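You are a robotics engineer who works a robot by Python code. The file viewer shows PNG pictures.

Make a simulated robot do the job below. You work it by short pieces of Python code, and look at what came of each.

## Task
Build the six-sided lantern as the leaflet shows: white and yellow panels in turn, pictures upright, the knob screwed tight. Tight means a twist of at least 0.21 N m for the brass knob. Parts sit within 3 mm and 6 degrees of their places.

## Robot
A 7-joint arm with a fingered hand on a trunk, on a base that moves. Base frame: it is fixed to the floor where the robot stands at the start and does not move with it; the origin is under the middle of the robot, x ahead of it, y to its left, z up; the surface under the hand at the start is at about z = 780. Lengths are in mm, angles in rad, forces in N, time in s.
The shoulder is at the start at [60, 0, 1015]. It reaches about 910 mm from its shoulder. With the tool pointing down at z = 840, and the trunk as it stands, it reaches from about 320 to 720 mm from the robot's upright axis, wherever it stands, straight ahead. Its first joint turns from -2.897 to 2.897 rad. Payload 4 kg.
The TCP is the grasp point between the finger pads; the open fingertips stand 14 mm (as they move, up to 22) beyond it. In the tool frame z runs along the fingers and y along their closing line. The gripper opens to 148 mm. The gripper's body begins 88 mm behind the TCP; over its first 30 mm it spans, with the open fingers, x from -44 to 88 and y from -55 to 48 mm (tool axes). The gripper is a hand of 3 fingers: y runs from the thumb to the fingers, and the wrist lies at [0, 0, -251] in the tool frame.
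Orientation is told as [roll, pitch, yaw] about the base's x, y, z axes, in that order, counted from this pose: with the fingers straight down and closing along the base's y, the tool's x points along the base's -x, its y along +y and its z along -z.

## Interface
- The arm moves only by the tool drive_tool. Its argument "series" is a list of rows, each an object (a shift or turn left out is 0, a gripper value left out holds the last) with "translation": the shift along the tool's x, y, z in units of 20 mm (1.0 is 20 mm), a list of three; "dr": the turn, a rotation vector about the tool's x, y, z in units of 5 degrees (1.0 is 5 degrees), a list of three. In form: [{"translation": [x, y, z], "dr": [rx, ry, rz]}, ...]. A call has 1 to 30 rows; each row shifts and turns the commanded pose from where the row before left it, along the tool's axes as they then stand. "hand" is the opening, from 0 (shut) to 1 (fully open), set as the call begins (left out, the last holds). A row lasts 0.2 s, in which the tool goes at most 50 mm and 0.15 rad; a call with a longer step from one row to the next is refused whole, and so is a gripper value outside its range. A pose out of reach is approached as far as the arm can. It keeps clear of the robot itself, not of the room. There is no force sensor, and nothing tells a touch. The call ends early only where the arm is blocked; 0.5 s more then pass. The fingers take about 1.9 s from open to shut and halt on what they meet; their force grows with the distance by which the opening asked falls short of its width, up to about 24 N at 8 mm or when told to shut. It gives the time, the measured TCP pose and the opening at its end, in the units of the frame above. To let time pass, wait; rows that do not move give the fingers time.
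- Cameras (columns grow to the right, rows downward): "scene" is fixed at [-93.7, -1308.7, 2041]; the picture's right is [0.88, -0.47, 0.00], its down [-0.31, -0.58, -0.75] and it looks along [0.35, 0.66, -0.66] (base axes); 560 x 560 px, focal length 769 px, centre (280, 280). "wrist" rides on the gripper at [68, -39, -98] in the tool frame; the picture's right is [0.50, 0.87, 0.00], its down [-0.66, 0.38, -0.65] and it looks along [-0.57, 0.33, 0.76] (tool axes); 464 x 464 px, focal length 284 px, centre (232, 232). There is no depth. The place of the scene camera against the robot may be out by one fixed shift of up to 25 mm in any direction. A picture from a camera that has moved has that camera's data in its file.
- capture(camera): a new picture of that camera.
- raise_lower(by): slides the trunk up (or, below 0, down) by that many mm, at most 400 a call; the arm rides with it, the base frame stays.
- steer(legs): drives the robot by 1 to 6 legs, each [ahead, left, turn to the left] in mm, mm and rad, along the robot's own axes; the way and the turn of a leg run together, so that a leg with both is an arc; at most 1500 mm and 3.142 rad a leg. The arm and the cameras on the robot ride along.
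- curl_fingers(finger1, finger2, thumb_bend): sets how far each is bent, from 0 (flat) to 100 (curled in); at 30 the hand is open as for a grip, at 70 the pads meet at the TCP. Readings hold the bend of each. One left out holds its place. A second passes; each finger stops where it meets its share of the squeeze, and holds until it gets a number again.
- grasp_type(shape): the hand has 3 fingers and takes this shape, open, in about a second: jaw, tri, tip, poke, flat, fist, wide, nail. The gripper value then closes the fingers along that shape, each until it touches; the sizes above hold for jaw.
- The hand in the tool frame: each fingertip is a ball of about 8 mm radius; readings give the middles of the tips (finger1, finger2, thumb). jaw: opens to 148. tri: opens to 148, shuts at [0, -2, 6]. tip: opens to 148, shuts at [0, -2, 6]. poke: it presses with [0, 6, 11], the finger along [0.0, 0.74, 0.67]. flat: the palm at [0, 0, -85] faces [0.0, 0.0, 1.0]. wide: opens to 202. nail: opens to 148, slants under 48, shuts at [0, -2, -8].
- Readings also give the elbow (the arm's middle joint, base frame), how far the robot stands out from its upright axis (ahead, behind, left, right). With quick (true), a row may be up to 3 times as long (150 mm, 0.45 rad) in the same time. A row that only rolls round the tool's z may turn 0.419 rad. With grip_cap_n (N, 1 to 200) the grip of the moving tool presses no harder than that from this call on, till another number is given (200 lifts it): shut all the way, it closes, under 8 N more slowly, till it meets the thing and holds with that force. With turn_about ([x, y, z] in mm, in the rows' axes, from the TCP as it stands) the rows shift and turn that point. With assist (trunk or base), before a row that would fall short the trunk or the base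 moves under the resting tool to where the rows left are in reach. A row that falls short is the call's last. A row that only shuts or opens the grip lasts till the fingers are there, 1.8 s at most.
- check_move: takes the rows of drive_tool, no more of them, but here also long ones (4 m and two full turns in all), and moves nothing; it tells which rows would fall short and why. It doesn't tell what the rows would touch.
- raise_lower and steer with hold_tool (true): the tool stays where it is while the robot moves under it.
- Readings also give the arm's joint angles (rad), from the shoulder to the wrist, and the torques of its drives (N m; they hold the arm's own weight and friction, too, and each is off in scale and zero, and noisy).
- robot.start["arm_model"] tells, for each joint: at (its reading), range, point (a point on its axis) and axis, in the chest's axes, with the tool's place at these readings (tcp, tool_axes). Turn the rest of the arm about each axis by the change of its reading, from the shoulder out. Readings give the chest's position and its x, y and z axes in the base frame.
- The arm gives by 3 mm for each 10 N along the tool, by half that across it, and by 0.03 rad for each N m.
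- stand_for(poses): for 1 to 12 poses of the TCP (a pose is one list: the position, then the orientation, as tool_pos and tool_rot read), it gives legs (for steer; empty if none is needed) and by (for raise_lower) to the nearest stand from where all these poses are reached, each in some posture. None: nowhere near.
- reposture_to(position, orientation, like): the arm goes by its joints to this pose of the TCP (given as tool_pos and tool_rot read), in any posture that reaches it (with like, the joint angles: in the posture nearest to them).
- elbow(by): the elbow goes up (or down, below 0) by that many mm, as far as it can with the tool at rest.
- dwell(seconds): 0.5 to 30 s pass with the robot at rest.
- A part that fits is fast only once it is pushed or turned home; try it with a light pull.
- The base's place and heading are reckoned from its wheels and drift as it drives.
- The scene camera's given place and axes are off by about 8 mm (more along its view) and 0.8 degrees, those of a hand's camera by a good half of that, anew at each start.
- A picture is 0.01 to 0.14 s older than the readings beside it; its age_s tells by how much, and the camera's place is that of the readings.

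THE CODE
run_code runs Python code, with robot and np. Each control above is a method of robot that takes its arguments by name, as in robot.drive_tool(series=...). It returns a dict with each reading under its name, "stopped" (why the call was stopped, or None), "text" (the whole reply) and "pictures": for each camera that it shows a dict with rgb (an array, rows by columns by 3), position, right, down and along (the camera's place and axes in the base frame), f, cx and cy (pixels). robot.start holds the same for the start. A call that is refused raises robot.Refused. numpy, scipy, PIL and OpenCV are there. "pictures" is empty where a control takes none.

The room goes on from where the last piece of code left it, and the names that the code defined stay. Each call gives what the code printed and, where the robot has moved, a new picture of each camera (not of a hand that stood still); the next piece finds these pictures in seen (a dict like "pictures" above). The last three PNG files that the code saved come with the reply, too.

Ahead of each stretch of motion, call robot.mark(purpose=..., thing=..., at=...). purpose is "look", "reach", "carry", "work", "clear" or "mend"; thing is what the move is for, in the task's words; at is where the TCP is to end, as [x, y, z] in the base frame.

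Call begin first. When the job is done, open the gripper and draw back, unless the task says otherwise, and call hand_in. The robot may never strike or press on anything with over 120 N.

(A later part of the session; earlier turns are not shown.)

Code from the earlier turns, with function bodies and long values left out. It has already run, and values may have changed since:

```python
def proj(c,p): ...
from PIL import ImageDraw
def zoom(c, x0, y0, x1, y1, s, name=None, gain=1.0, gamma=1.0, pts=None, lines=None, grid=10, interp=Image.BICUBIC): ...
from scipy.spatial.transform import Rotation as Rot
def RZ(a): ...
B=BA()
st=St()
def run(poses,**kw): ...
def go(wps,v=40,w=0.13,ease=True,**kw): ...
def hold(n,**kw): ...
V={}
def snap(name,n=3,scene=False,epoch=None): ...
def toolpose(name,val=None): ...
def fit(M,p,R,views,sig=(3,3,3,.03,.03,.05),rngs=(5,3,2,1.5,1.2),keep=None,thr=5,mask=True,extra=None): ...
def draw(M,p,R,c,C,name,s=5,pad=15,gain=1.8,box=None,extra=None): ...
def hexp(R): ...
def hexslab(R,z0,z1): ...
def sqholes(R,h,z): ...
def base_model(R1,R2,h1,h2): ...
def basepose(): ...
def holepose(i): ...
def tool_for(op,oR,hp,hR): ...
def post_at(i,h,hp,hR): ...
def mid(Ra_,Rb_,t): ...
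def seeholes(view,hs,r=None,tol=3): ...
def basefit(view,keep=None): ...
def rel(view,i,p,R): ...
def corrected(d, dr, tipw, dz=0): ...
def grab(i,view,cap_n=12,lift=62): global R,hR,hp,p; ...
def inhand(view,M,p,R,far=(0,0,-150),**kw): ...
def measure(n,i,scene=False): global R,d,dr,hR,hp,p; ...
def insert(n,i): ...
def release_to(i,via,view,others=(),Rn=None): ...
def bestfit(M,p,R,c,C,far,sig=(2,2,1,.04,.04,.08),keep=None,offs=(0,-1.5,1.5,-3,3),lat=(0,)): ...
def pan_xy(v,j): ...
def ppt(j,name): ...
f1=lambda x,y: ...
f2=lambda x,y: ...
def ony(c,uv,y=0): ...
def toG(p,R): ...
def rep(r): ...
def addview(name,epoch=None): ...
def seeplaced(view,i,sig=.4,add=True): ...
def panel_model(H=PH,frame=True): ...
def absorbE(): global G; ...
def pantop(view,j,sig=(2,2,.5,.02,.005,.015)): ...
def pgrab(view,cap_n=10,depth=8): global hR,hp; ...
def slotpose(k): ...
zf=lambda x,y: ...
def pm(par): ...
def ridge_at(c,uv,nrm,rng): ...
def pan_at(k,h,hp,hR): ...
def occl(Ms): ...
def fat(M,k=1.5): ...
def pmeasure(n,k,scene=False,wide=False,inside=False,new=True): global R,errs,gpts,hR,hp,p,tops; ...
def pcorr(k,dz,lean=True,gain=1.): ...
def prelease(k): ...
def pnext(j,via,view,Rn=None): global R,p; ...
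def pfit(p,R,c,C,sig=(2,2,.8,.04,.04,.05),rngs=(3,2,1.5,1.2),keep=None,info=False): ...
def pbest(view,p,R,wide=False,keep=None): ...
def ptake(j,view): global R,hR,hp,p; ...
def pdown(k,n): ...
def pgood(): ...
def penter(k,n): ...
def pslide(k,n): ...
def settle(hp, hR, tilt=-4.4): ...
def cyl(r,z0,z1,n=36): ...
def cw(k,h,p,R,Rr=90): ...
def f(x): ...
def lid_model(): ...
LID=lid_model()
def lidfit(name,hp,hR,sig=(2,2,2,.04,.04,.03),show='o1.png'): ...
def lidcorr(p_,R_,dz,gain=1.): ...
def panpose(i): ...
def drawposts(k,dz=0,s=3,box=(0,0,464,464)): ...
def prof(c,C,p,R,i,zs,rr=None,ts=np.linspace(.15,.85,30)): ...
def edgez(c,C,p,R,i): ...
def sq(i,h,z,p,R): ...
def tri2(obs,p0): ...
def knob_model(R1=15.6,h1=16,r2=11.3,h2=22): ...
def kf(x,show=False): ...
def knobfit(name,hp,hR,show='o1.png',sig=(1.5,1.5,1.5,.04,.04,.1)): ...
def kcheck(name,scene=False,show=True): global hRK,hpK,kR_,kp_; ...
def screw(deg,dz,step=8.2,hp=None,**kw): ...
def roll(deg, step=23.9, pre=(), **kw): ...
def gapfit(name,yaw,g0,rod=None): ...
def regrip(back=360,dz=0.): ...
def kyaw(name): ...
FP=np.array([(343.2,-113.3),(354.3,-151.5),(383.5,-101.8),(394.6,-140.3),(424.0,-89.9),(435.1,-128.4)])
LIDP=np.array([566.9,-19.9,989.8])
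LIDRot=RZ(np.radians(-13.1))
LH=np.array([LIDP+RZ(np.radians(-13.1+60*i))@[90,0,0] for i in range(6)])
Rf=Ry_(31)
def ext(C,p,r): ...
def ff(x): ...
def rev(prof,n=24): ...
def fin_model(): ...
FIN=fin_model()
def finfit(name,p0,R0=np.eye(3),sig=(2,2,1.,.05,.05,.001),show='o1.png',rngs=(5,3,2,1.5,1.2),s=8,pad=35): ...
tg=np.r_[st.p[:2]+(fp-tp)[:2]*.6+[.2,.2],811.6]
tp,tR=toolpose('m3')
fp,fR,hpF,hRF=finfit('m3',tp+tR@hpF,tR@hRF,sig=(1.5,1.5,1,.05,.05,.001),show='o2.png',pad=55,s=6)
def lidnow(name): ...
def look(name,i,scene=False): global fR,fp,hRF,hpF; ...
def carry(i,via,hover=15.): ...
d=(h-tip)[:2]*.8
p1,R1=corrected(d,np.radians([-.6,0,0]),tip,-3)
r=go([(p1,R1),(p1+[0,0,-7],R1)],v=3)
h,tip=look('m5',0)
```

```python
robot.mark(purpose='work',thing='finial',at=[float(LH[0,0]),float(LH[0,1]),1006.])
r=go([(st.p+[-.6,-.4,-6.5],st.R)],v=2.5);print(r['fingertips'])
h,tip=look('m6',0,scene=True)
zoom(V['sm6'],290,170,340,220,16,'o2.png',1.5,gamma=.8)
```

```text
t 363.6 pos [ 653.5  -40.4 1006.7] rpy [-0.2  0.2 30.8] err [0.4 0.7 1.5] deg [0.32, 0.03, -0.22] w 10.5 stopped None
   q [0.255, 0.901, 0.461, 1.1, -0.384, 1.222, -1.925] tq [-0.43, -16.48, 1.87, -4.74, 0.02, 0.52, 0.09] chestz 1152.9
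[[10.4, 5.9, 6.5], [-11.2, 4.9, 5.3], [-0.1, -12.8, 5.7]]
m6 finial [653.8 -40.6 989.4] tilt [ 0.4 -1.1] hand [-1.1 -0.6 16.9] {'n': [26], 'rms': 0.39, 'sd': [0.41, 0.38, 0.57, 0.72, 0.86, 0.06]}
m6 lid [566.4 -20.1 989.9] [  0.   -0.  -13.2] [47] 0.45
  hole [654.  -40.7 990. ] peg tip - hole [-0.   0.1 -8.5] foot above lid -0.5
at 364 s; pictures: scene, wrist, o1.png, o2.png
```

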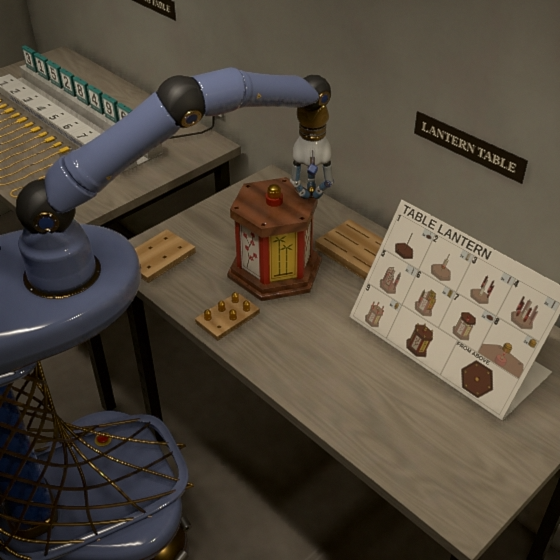

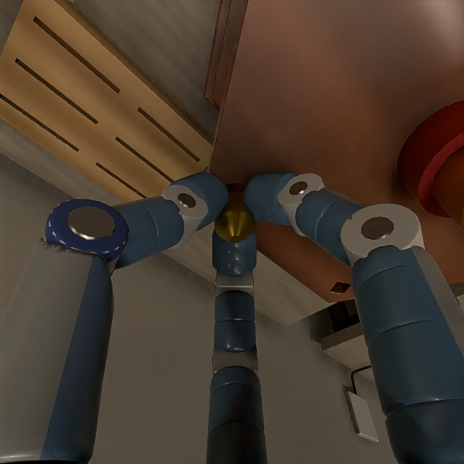

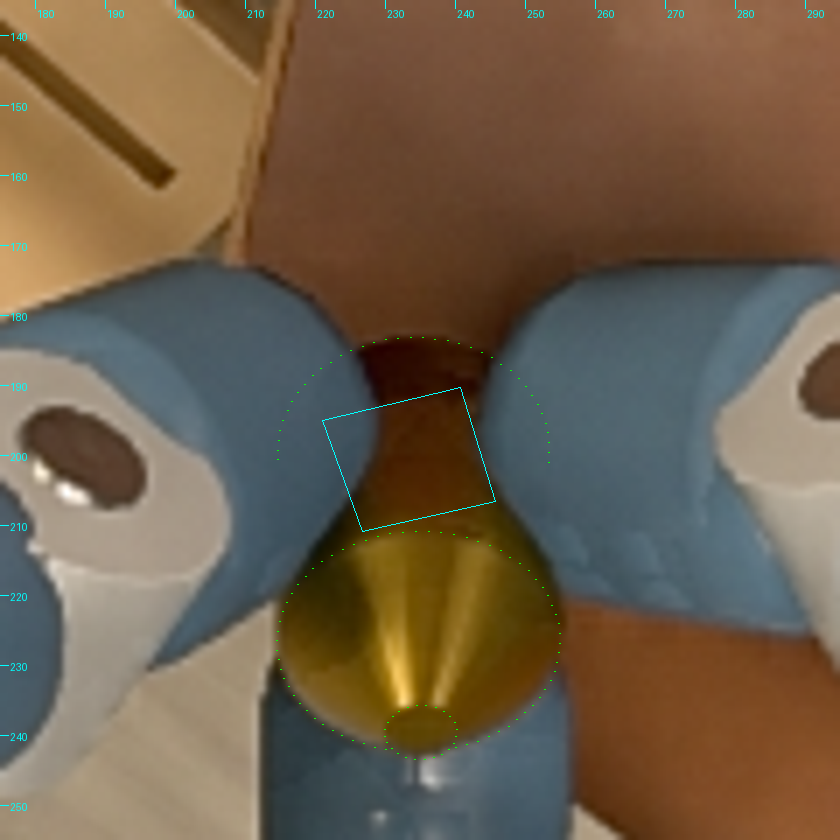

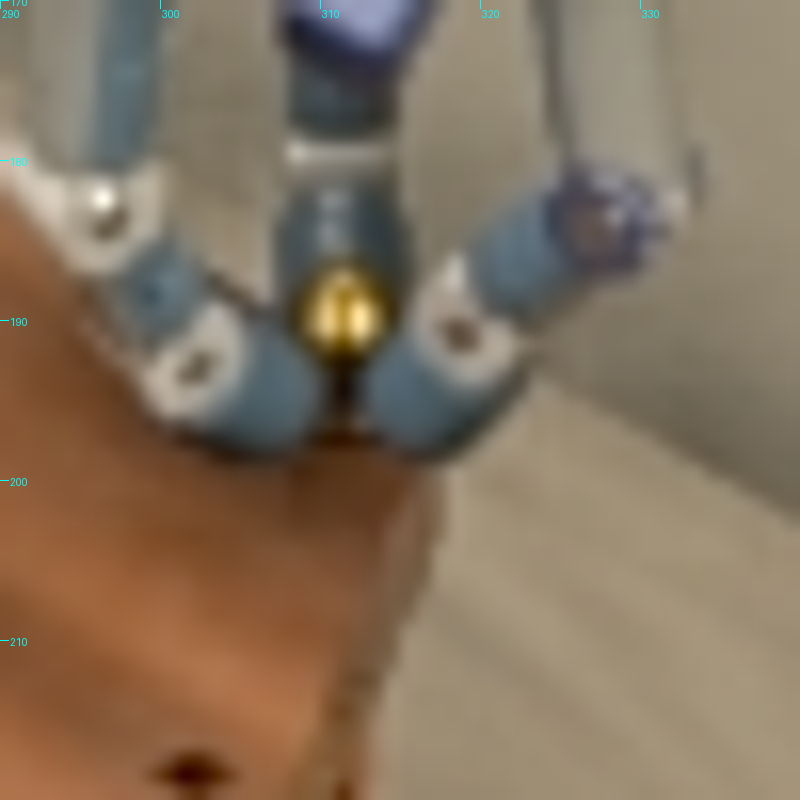

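```python
FPc=FP+[.7,.9]
def release():
    robot.mark(purpose='clear',thing='finial',at=[float(st.p[0]),float(st.p[1]),1045.])
    return run([(st.p+[0,0,.7],st.R),(st.p+[0,0,1.5],st.R),(st.p+[0,0,2],st.R)],hand=.205)
def fetch(j,via,tag):
    global fp,fR,hpF,hRF
    robot.mark(purpose='reach',thing='finial',at=[float(FPc[j,0]),float(FPc[j,1]),812.])
    wps=[(np.r_[st.p[:2],1046.],st.R)]+[(np.r_[v,1050.] if len(v)==2 else np.array(v,float),Rf) for v in via]+[(np.r_[FPc[j],852],Rf)]
    r=go(wps,v=36)
    snap(tag+'a',3,scene=True);addview(tag+'a')
    fp,fR,_,_=finfit(tag+'a',np.r_[FPc[j],794.1],sig=(2,2,.3,.005,.005,.001),show='o2.png')
    tp,tR=toolpose(tag+'a');return fp-tp
def grab(j,d,tag,i):
    global fp,fR,hpF,hRF
    tg=np.r_[st.p[:2]+d[:2]*.6+[.2,-.3],812.2]
    r=go([(tg,Rf)],v=14)
    r=hold(1,hand=0.,grip_cap_n=10);print(r['fingertips'])
    snap(tag+'b',3);addview(tag+'b');fp,fR,hpF,hRF=finfit(tag+'b',fp,sig=(2,2,.5,.03,.03,.001),show=None)
    robot.mark(purpose='carry',thing='finial',at=[float(LH[i,0]),float(LH[i,1]),1007.])
    return r
def carry(i,via,hover=15.):
    R=Rf;pT=LH[i]+[0,0,hover]-R@hpF+[-.5,-.3,-.5]
    wps=[(st.p+[0,0,16],R,7),(st.p+[0,0,50],R,20)]+[(np.r_[v,1058.] if len(v)==2 else np.array(v,float),R) for v in via]+[(np.r_[pT[:2],1056.],R),(pT,R,14)]
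    return go(wps,v=36)
release()
d=fetch(0,[(600,-105),(440,-135),(350,-115,960)],'n');print(d)
zoom(V['sna'],220,165,330,240,9,'o3.png',1.5,gamma=.8)
```

```text
t 365.3 pos [ 653.9  -41.4 1007.6] rpy [-0.1  0.2 31. ] err [ 0.8 -0.3  0.4] deg [0.46, 0.12, 0.01] w 29.8 stopped None
   q [0.255, 0.902, 0.461, 1.096, -0.382, 1.225, -1.927] tq [-0.41, -18.46, 2.26, -6.09, -0.05, 0.12, 0.08] chestz 1152.8
t 369.0 pos [ 343.8 -112.   852.2] rpy [ 0.5 -0.2 31. ] err [-0.1  0.4  0.2] deg [0.48, 0.09, 0.01] w 30.2 stopped None
   q [0.468, 0.574, 0.178, 2.429, -0.539, 0.173, -1.892] tq [-0.59, -11.42, 0.34, -1.65, -0.03, 0.0, 0.12] chestz 1152.8
na finial [ 343.3 -112.   793.9] tilt [ 0.1 -0.1] hand [-0.3 -0.9 57.8] {'n': [55], 'rms': 0.46, 'sd': [0.12, 0.16, 0.28, 0.24, 0.23, 0.06]}
[  0.6  -0.2 -57.8]
at 369 s; pictures: scene, wrist, o2.png, o3.png
```

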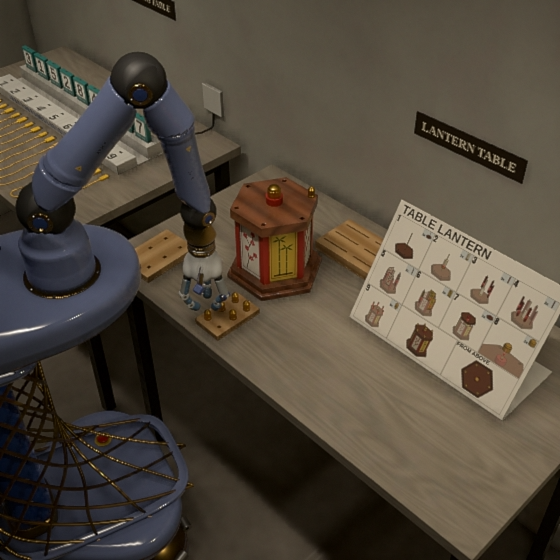

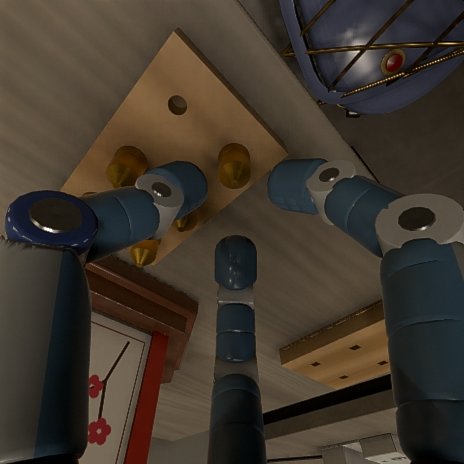

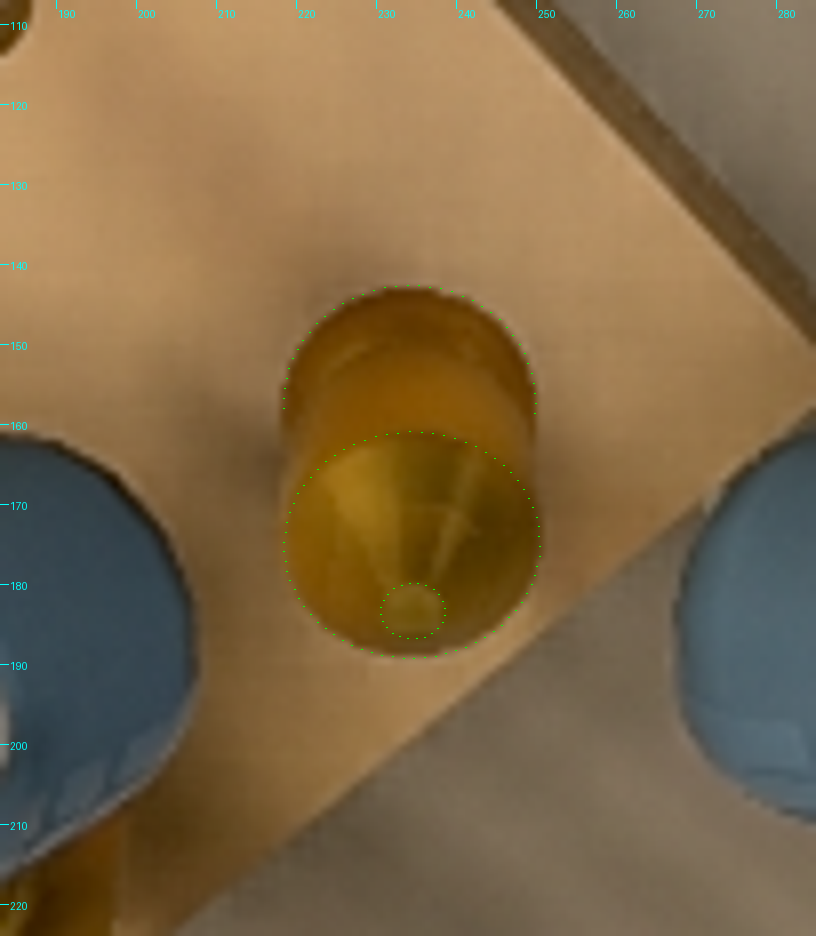

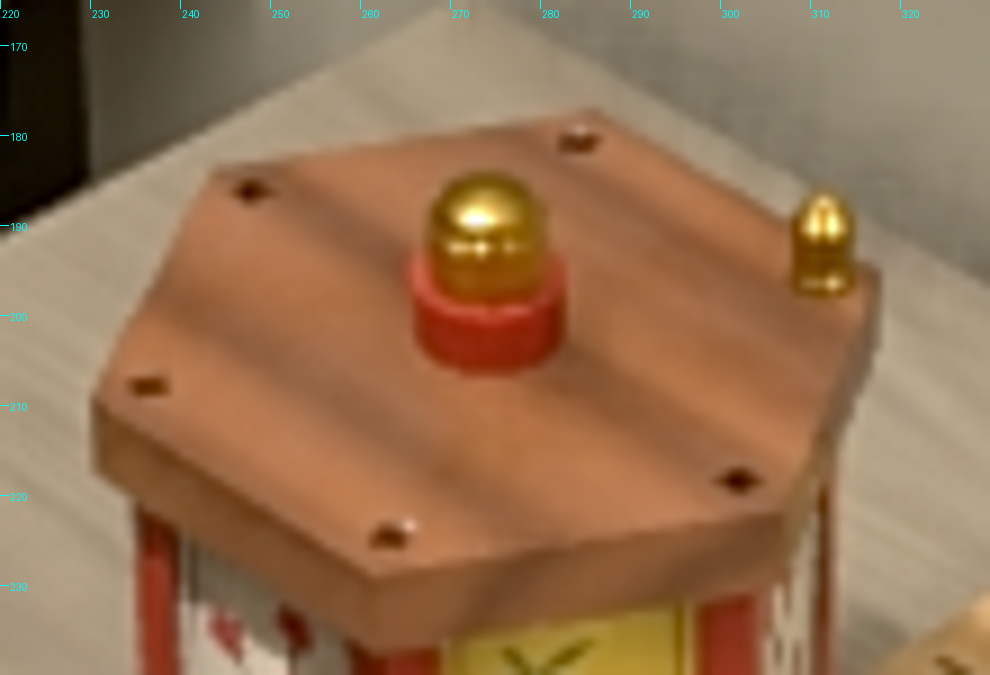

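```python
grab(0,d,'n',1)
r=carry(1,[(355,-105,1000),(430,-35),(560,60)])
h,tip=look('nc',1)
```

```text
t 370.2 pos [ 344.9 -112.2  811.8] rpy [ 0.5 -0.2 31. ] err [ 0.4  0.7 -0.4] deg [0.48, 0.09, 0.01] w 30.2 stopped None
   q [0.344, 0.714, 0.051, 2.393, -0.571, 0.047, -1.843] tq [-0.66, -12.6, -0.05, -0.93, 0.03, 0.01, 0.12] chestz 1152.8
t 371.3 pos [ 344.8 -112.1  812.2] rpy [ 0.4 -0.2 31. ] err [0.3 0.8 0. ] deg [0.43, 0.06, 0.01] w 13.4 stopped None
   q [0.342, 0.712, 0.051, 2.395, -0.569, 0.047, -1.843] tq [-0.5, -11.69, -0.13, -1.44, -0.02, -0.01, 0.08] chestz 1152.8
[[13.2, 8.2, 5.4], [-12.2, 6.9, 6.0], [-0.1, -15.7, 6.0]]
nb finial [ 344.  -112.3  793.9] tilt [-1.   0.3] hand [ 0.4 -0.5 17.9] {'n': [32], 'rms': 0.3, 'sd': [0.27, 0.28, 0.43, 0.56, 0.58, 0.06]}
t 376.2 pos [ 626.2   46.2 1022.5] rpy [ 0.2 -0.2 30.9] err [-1.8  0.1  0.3] deg [0.24, -0.06, -0.1] w 11.0 stopped None
   q [0.194, 0.833, 0.576, 1.22, -0.44, 1.208, -1.724] tq [-0.18, -17.58, 2.78, -5.65, -0.06, 0.01, 0.1] chestz 1152.8
nc finial [ 627.    46.5 1004.9] tilt [ 1.6 -1.4] hand [-0.7  0.1 17.7] {'n': [27], 'rms': 0.49, 'sd': [0.32, 0.32, 0.51, 0.57, 0.71, 0.06]}
nc lid [565.8 -19.7 990.1] [ -0.   -0.3 -13.3] [57] 0.38
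  hole [627.5  45.8 990.4] peg tip - hole [-0.3  0.9  6.5] foot above lid 14.5
at 376 s; pictures: scene, wrist, o1.png
```

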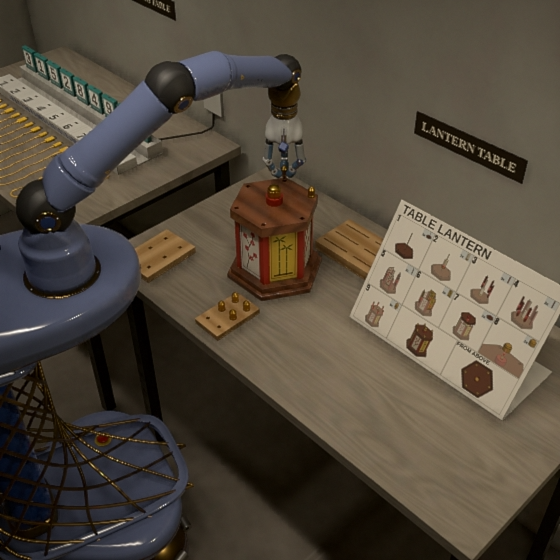

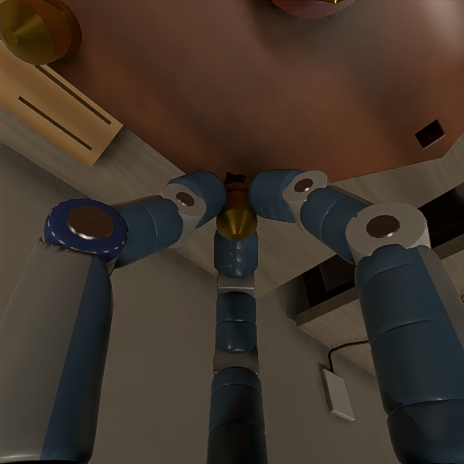

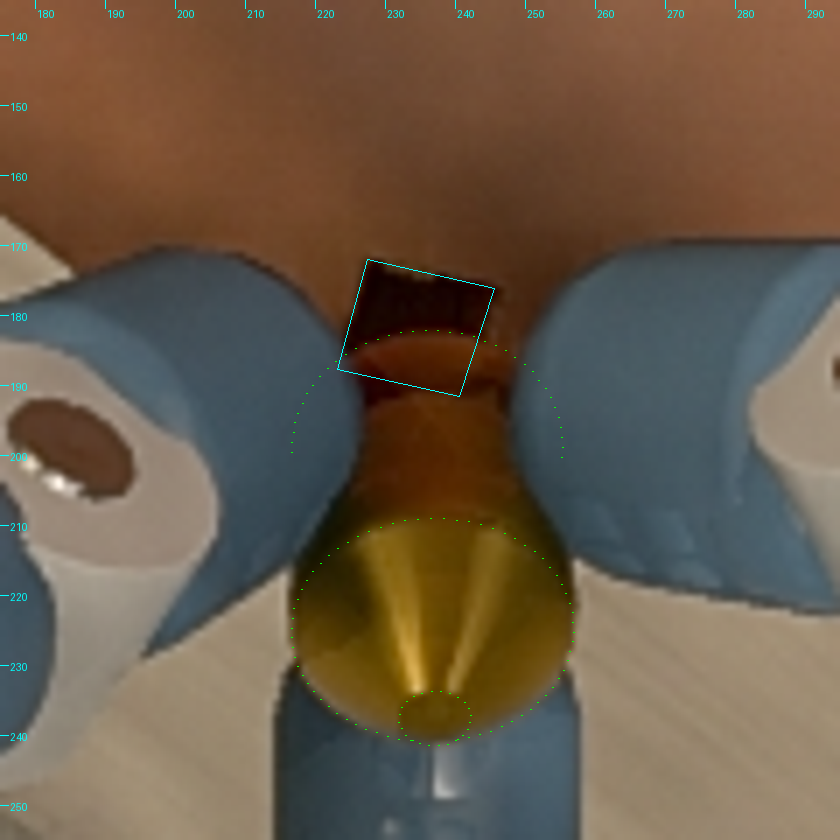

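```python
def seat(i,tag):
    global h,tip
    d=(h-tip)[:2]*.85;tl=-np.cross([0,0,1],fR[:,2])*.4;gap=(fp-h)[2]
    p1,R1=corrected(d,tl,tip,-3)
    r=go([(p1,R1),(p1+[0,0,-(gap-3-3.5)],R1)],v=3.2)
    h,tip=look(tag+'d',i);gap=(fp-h)[2];ez=toG(r['tool_pos'],np.eye(3))[0][2]-st.p[2]
    if gap>5.2 or np.linalg.norm((tip-h)[:2])>2.0: print('NOT IN?',gap,ez);return False
    robot.mark(purpose='work',thing='finial',at=[float(LH[i,0]),float(LH[i,1]),1006.])
    r=go([(st.p+np.r_[(h-tip)[:2]*.4,-gap-2.6],st.R)],v=2.8)
    h,tip=look(tag+'e',i,scene=True);return (fp-h)[2]<1.2
ok=seat(1,'n');print(ok)
```

```text
t 377.4 pos [ 628.4   45.5 1012.7] rpy [-0.2  0.6 31. ] err [-0.1 -0.1  1.5] deg [0.15, -0.18, -0.04] w 10.9 stopped None
   q [0.18, 0.853, 0.564, 1.215, -0.452, 1.203, -1.717] tq [-0.07, -18.07, 2.74, -5.69, -0.05, 0.04, 0.08] chestz 1152.8
nd finial [628.6  46.6 994.6] tilt [ 1.  -0.5] hand [-0.9  0.2 17.4] {'n': [25], 'rms': 0.36, 'sd': [0.39, 0.4, 0.55, 0.82, 0.85, 0.06]}
nd lid [566.7 -20.1 990.5] [  0.1   0.  -13.2] [45] 0.37
  hole [628.3  45.5 990.6] peg tip - hole [ 0.3  1.2 -4.1] foot above lid 3.9
t 378.5 pos [ 629.7   45.8 1007. ] rpy [-0.2  0.5 31. ] err [1.3 0.7 2.3] deg [0.21, -0.27, -0.04] w 11.0 stopped None
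   q [0.18, 0.86, 0.56, 1.22, -0.456, 1.19, -1.716] tq [-0.41, -16.63, 2.35, -5.47, -0.11, 0.13, 0.11] chestz 1152.9
ne finial [629.7  46.1 989.7] tilt [ 0.1 -0.2] hand [-0.7  0.3 17.2] {'n': [28], 'rms': 0.35, 'sd': [0.35, 0.32, 0.52, 0.58, 0.77, 0.06]}
ne lid [568.  -19.3 990.1] [  0.2  -0.  -12.8] [36] 0.32
  hole [629.2  46.7 990.4] peg tip - hole [ 0.5 -0.6 -8.8] foot above lid -0.8
True
at 379 s; pictures: scene, wrist, o1.png
```

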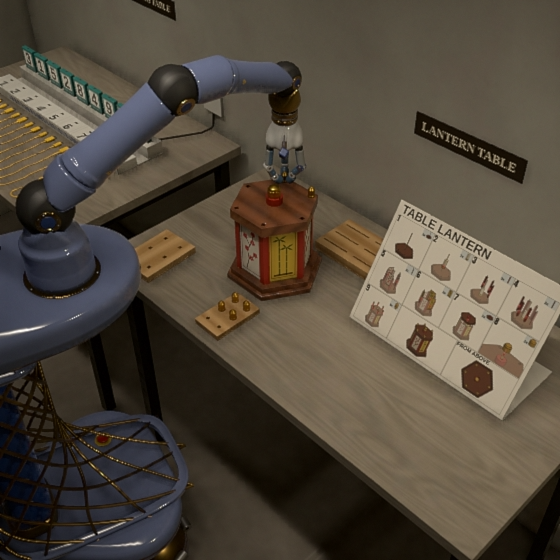

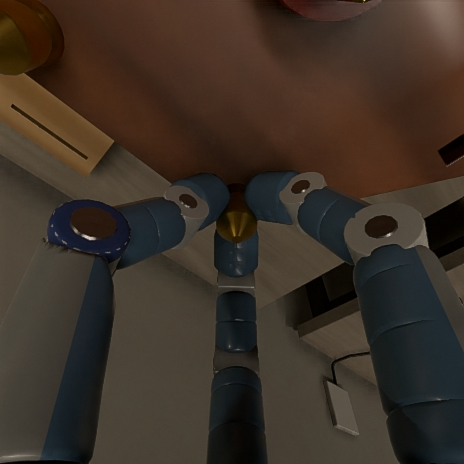

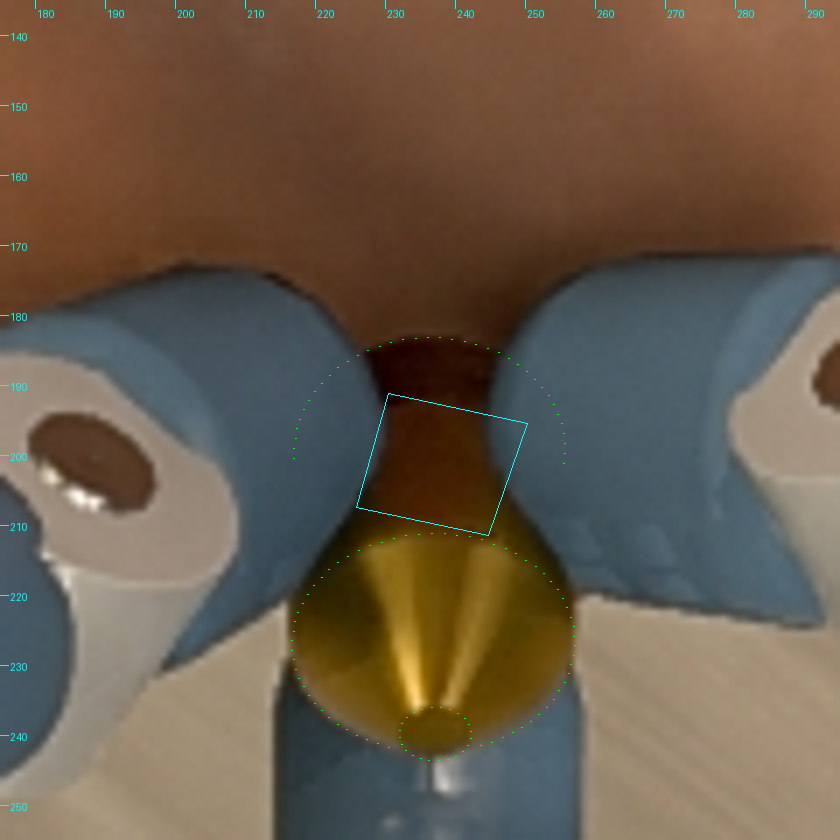

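```python
release()
d=fetch(3,[(560,55,1052),(435,-55,1050),(398,-133,960)],'o');print(d)
zoom(V['soa'],220,160,330,235,9,'o3.png',1.5,gamma=.8)
```

```text
t 380.3 pos [ 629.1   45.3 1008.1] rpy [-0.2  0.5 31. ] err [0.7 0.2 1.4] deg [0.21, -0.27, -0.04] w 31.3 stopped None
   q [0.18, 0.859, 0.56, 1.216, -0.454, 1.194, -1.716] tq [-0.35, -17.79, 2.76, -5.92, -0.03, 0.17, 0.07] chestz 1152.8
t 383.9 pos [ 396.8 -138.7  853.5] rpy [ 0.3 -0.1 30.9] err [1.5 0.7 1.5] deg [0.3, 0.05, -0.1] w 31.4 stopped None
   q [0.59, 0.653, 0.297, 2.232, -0.562, 0.328, -1.92] tq [-0.7, -12.81, 0.93, -2.46, -0.1, -0.01, 0.12] chestz 1152.8
oa finial [ 395.5 -138.7  794.1] tilt [-0.1 -0.1] hand [ 0.7 -0.1 59.4] {'n': [55], 'rms': 0.41, 'sd': [0.11, 0.16, 0.28, 0.24, 0.23, 0.06]}
[ -0.6  -0.2 -59.4]
at 384 s; pictures: scene, wrist, o2.png, o3.png
```

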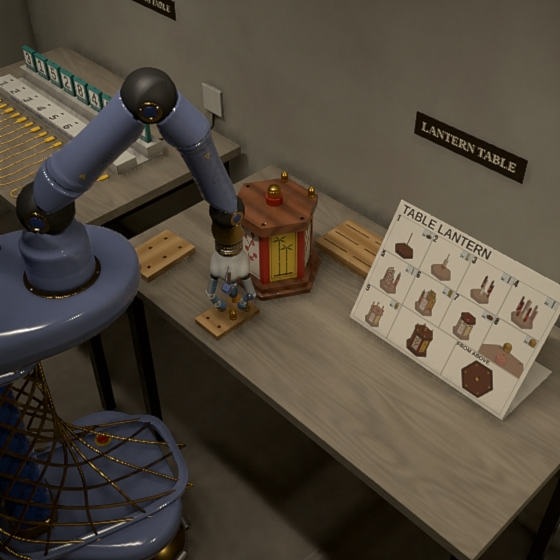

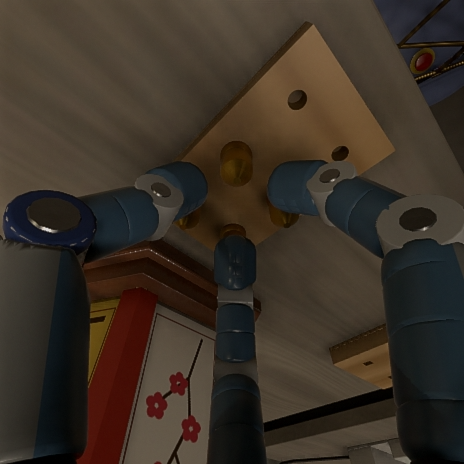

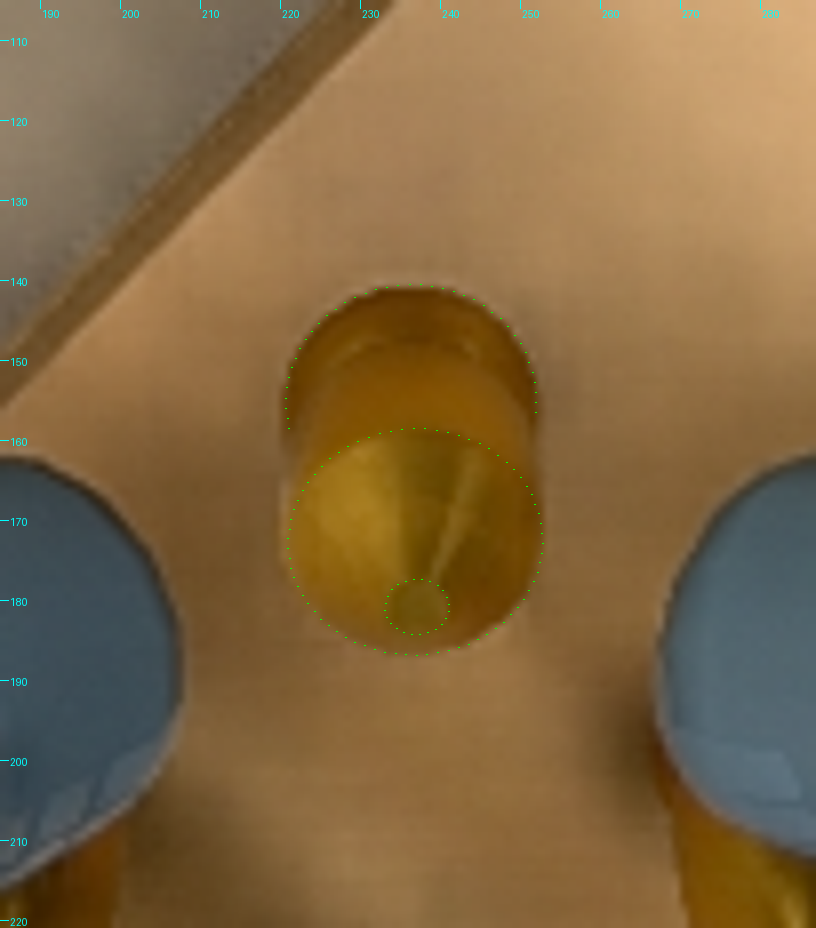

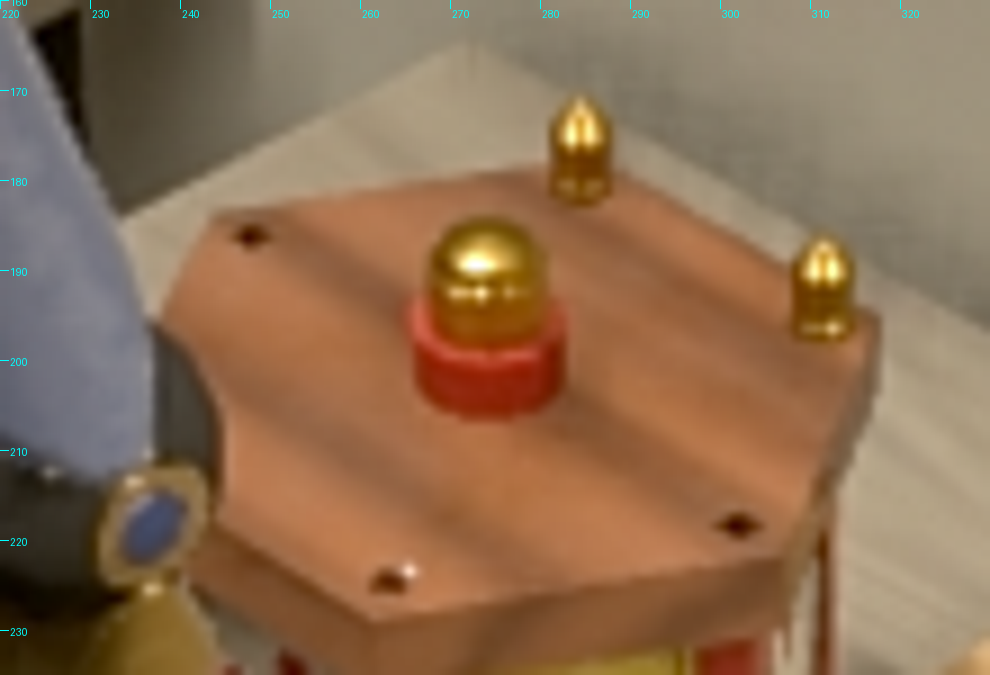

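```python
grab(3,d,'o',2)
r=carry(2,[(398,-130,1000),(445,-40,1054)])
h,tip=look('oc',2)
```

```text
t 385.1 pos [ 396.6 -139.5  812.3] rpy [ 0.2 -0.1 30.9] err [1.5 0.3 0.1] deg [0.26, 0.02, -0.1] w 31.4 stopped None
   q [0.503, 0.764, 0.195, 2.203, -0.616, 0.225, -1.862] tq [-0.66, -13.81, 0.66, -1.85, -0.1, 0.0, 0.12] chestz 1152.8
t 386.4 pos [ 396.4 -139.4  812.5] rpy [ 0.2 -0.1 30.9] err [1.3 0.4 0.3] deg [0.26, 0.02, -0.1] w 13.6 stopped None
   q [0.501, 0.764, 0.194, 2.204, -0.618, 0.223, -1.861] tq [-0.69, -13.08, 0.74, -2.45, -0.05, -0.02, 0.09] chestz 1152.8
[[12.8, 6.9, 6.2], [-10.8, 5.9, 6.2], [0.6, -15.1, 5.9]]
ob finial [ 395.3 -139.2  793.9] tilt [0.5 0.1] hand [ 0.2  0.2 18.2] {'n': [33], 'rms': 0.34, 'sd': [0.26, 0.28, 0.42, 0.52, 0.57, 0.06]}
t 390.5 pos [ 541.7   66.5 1023.5] rpy [ 0.2 -0.1 30.9] err [1.2 0.6 1. ] deg [0.26, 0.02, -0.1] w 12.7 stopped None
   q [0.269, 0.607, 0.641, 1.646, -0.405, 1.025, -1.607] tq [-0.03, -14.55, 2.7, -5.44, -0.02, 0.01, 0.09] chestz 1152.8
oc finial [ 541.3   67.2 1004.3] tilt [ 1.2 -1. ] hand [-0.3 -0.1 18.3] {'n': [32], 'rms': 0.3, 'sd': [0.26, 0.3, 0.51, 0.54, 0.51, 0.06]}
oc lid [566.6 -20.  990.2] [  0.1   0.1 -13.2] [27] 0.3
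  hole [540.6  66.1 990.3] peg tip - hole [0.8 1.2 6. ] foot above lid 14.0
at 391 s; pictures: scene, wrist, o1.png
```

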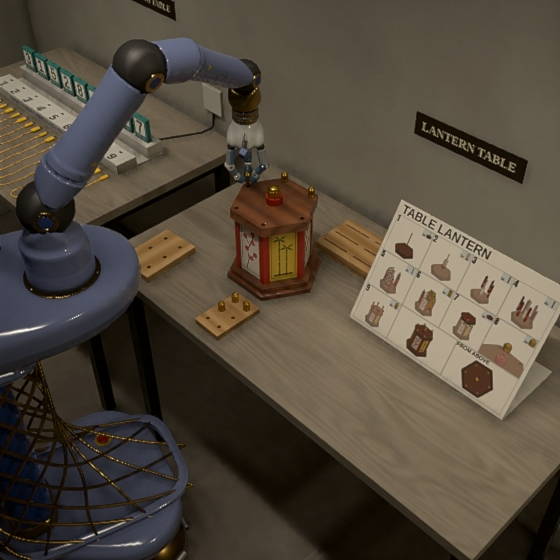

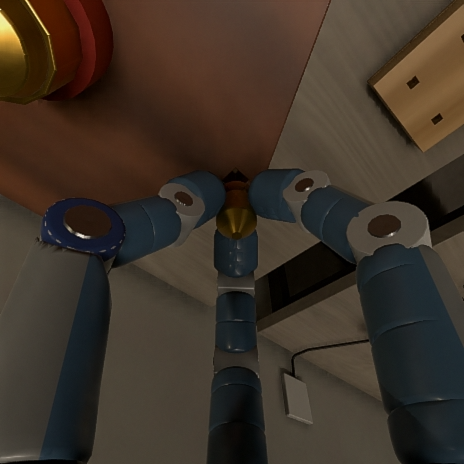

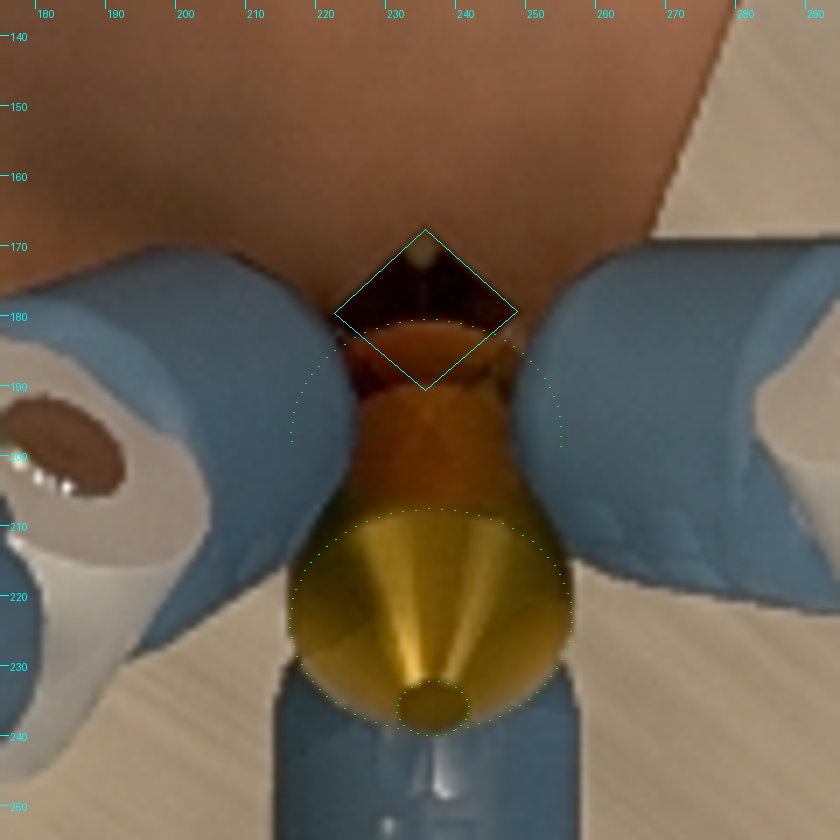

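```python
ok=seat(2,'o');print(ok)
```

```text
t 391.8 pos [ 541.6   66.  1011.7] rpy [-0.1  0.3 31. ] err [ 1.7  0.9 -0.3] deg [0.25, -0.12, -0.04] w 11.8 stopped None
   q [0.26, 0.623, 0.628, 1.655, -0.421, 1.005, -1.597] tq [0.09, -14.12, 2.37, -5.09, -0.11, 0.26, 0.08] chestz 1152.8
od finial [540.6  66.1 993.7] tilt [ 2.4 -0.3] hand [-0.6  0.1 18.1] {'n': [27], 'rms': 0.34, 'sd': [0.37, 0.38, 0.54, 0.73, 0.79, 0.06]}
od lid [568.7 -16.6 987.8] [ -0.1   0.1 -13.1] [25] 0.49
  hole [542.5  69.5 987.7] peg tip - hole [-1.9 -3.1 -1.9] foot above lid 6.0
NOT IN? 6.043164754239456 -0.3090193194778976
False
at 392 s; pictures: scene, wrist, o1.png
```

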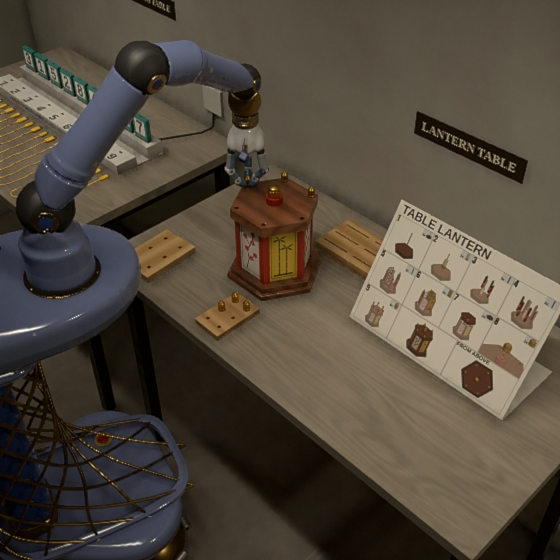

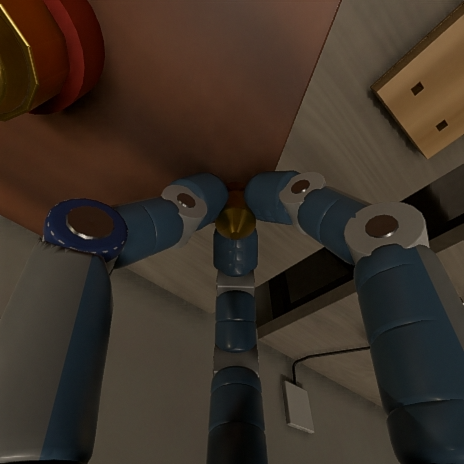

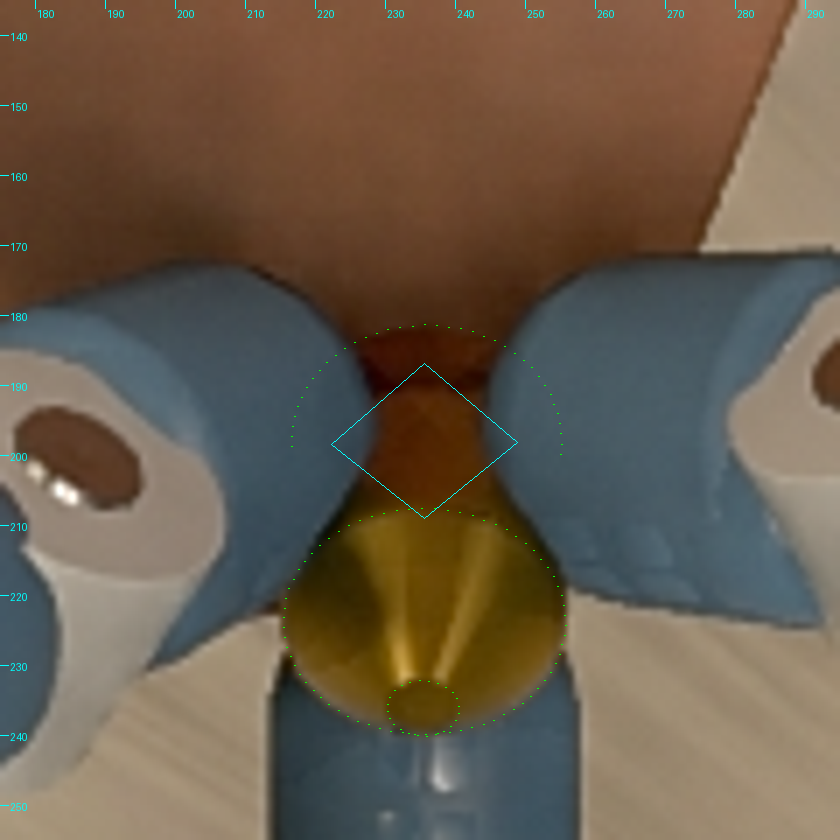

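```python
def lidnow(name):
    q,Q,inf=fit(LID,LIDP+[-.2,-.1,.4],LIDRot,[(V[name],B.cam(name))],sig=(1.2,1.2,.5,.004,.004,.005),rngs=(5,3,2,1.5,1.2),keep=lambda P,W:(P[:,2]>-1)&(P[:,2]<1)&(np.hypot(P[:,0],P[:,1])>15))
    print(name,'lid',q,np.degrees(Rot.from_matrix(Q).as_rotvec()).round(2),inf['n'],inf['rms']);return q,Q
q,Q=lidnow('od');h=q+Q@RZ(2*np.pi/3)@[90,0,0];print(tip-h,(fp-h)[2])
draw(LID,q,Q,V['od'],B.cam('od'),'o2.png',s=2,box=(0,0,464,464),gain=1.5)
gap=(fp-h)[2];assert gap<4.8 and np.linalg.norm((tip-h)[:2])<1.8
robot.mark(purpose='work',thing='finial',at=[float(LH[2,0]),float(LH[2,1]),1006.])
r=go([(st.p+np.r_[0,0,-gap-2.6],st.R)],v=2.8)
h,tip=look('oe',2,scene=True)
```

```text
od lid [566.9 -19.7 990.1] [ -0.1   0.1 -13. ] [27] 0.26
[ 0.  -0.  -4.4] 3.6420057820402008
t 393.0 pos [ 541.5   65.7 1006.7] rpy [-0.1  0.3 31. ] err [1.6 0.6 0.9] deg [0.21, -0.15, -0.04] w 11.8 stopped None
   q [0.255, 0.632, 0.623, 1.658, -0.426, 0.995, -1.592] tq [-0.06, -13.31, 2.13, -4.93, -0.14, 0.27, 0.09] chestz 1152.9
oe finial [540.8  66.2 989. ] tilt [ 1.2 -0.6] hand [-0.6  0.2 17.7] {'n': [26], 'rms': 0.33, 'sd': [0.3, 0.32, 0.52, 0.55, 0.66, 0.06]}
oe lid [567.1 -19.9 990.3] [ -0.2   0.1 -13. ] [30] 0.31
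  hole [540.8  66.2 990.1] peg tip - hole [ 0.1  0.2 -9.1] foot above lid -1.1
at 393 s; pictures: scene, wrist, o2.png, o1.png
```

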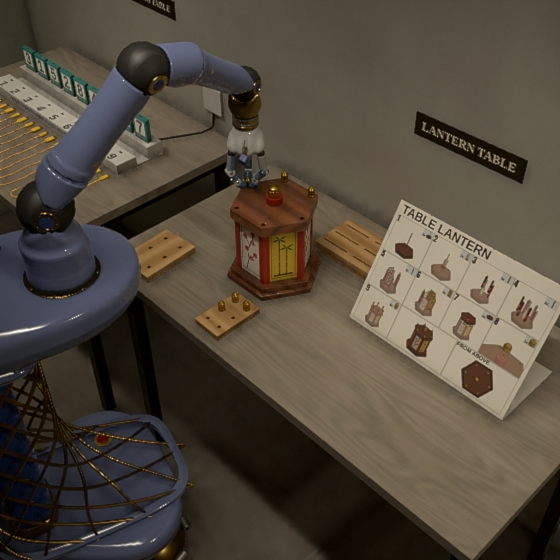

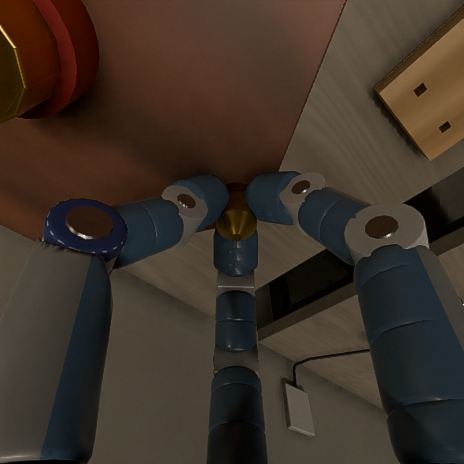

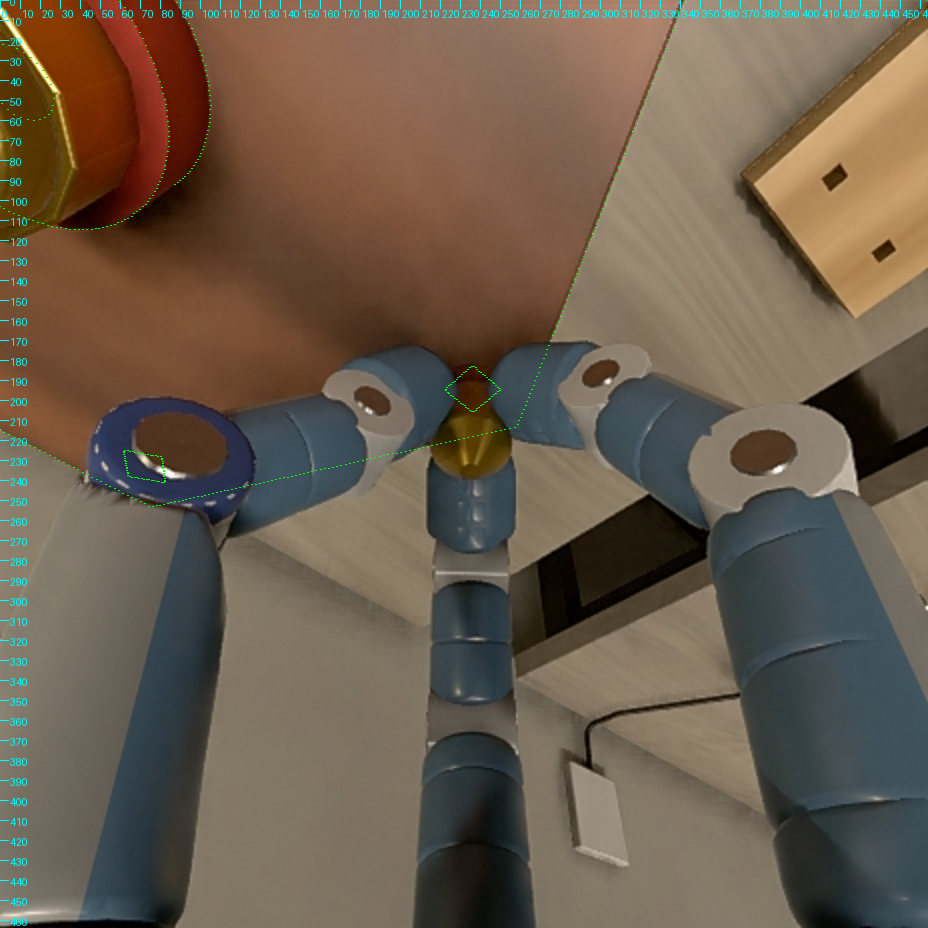

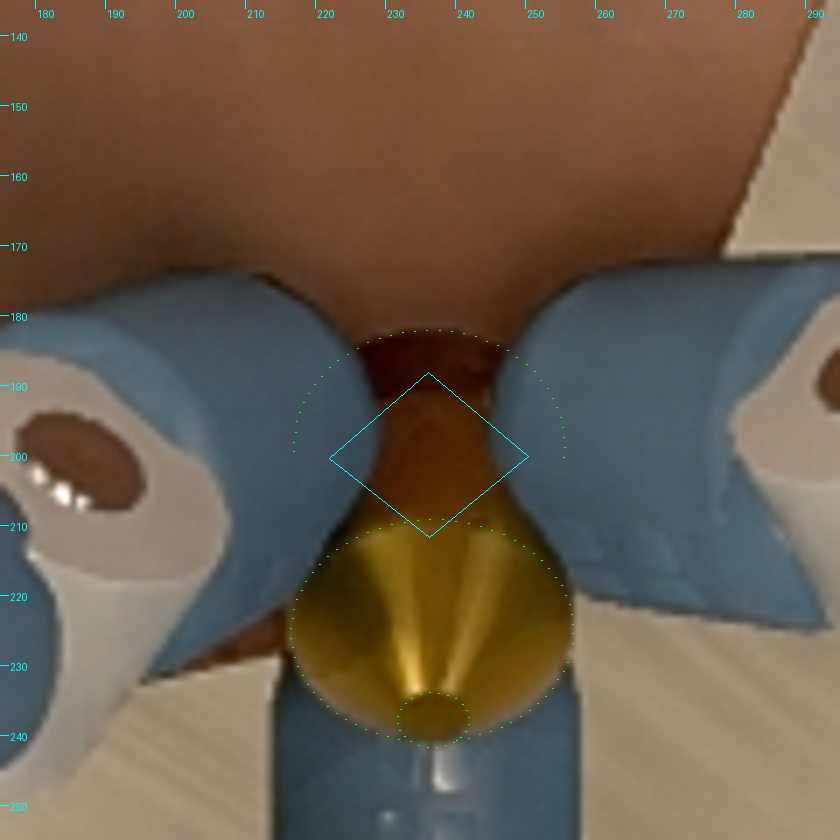

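```python
release()
d=fetch(5,[(445,-35,1050),(412,-128,975),(420,-133,895)],'pp');print(d)
zoom(V['sppa'],220,160,330,235,9,'o3.png',1.5,gamma=.8)
```

```text
t 394.9 pos [ 540.4   65.8 1009.1] rpy [-0.1  0.3 31. ] err [0.5 0.7 1.3] deg [0.21, -0.15, -0.04] w 30.0 stopped None
   q [0.257, 0.628, 0.625, 1.658, -0.424, 0.997, -1.595] tq [-0.55, -13.66, 2.6, -5.63, -0.07, 0.14, 0.1] chestz 1152.8
t 398.1 pos [ 435.  -126.2  852.1] rpy [ 0.2 -0.2 31. ] err [-0.8  1.3  0.1] deg [0.27, -0.11, -0.04] w 30.1 stopped None
   q [0.56, 0.709, 0.347, 2.11, -0.571, 0.412, -1.868] tq [-0.67, -13.8, 1.32, -2.87, -0.11, 0.01, 0.11] chestz 1152.8
ppa finial [ 434.9 -128.2  794. ] tilt [ 0.1 -0.1] hand [ 0.8 -1.9 57.9] {'n': [52], 'rms': 0.42, 'sd': [0.12, 0.16, 0.28, 0.24, 0.24, 0.06]}
[  0.3  -1.8 -57.9]
at 398 s; pictures: scene, wrist, o2.png, o3.png
```

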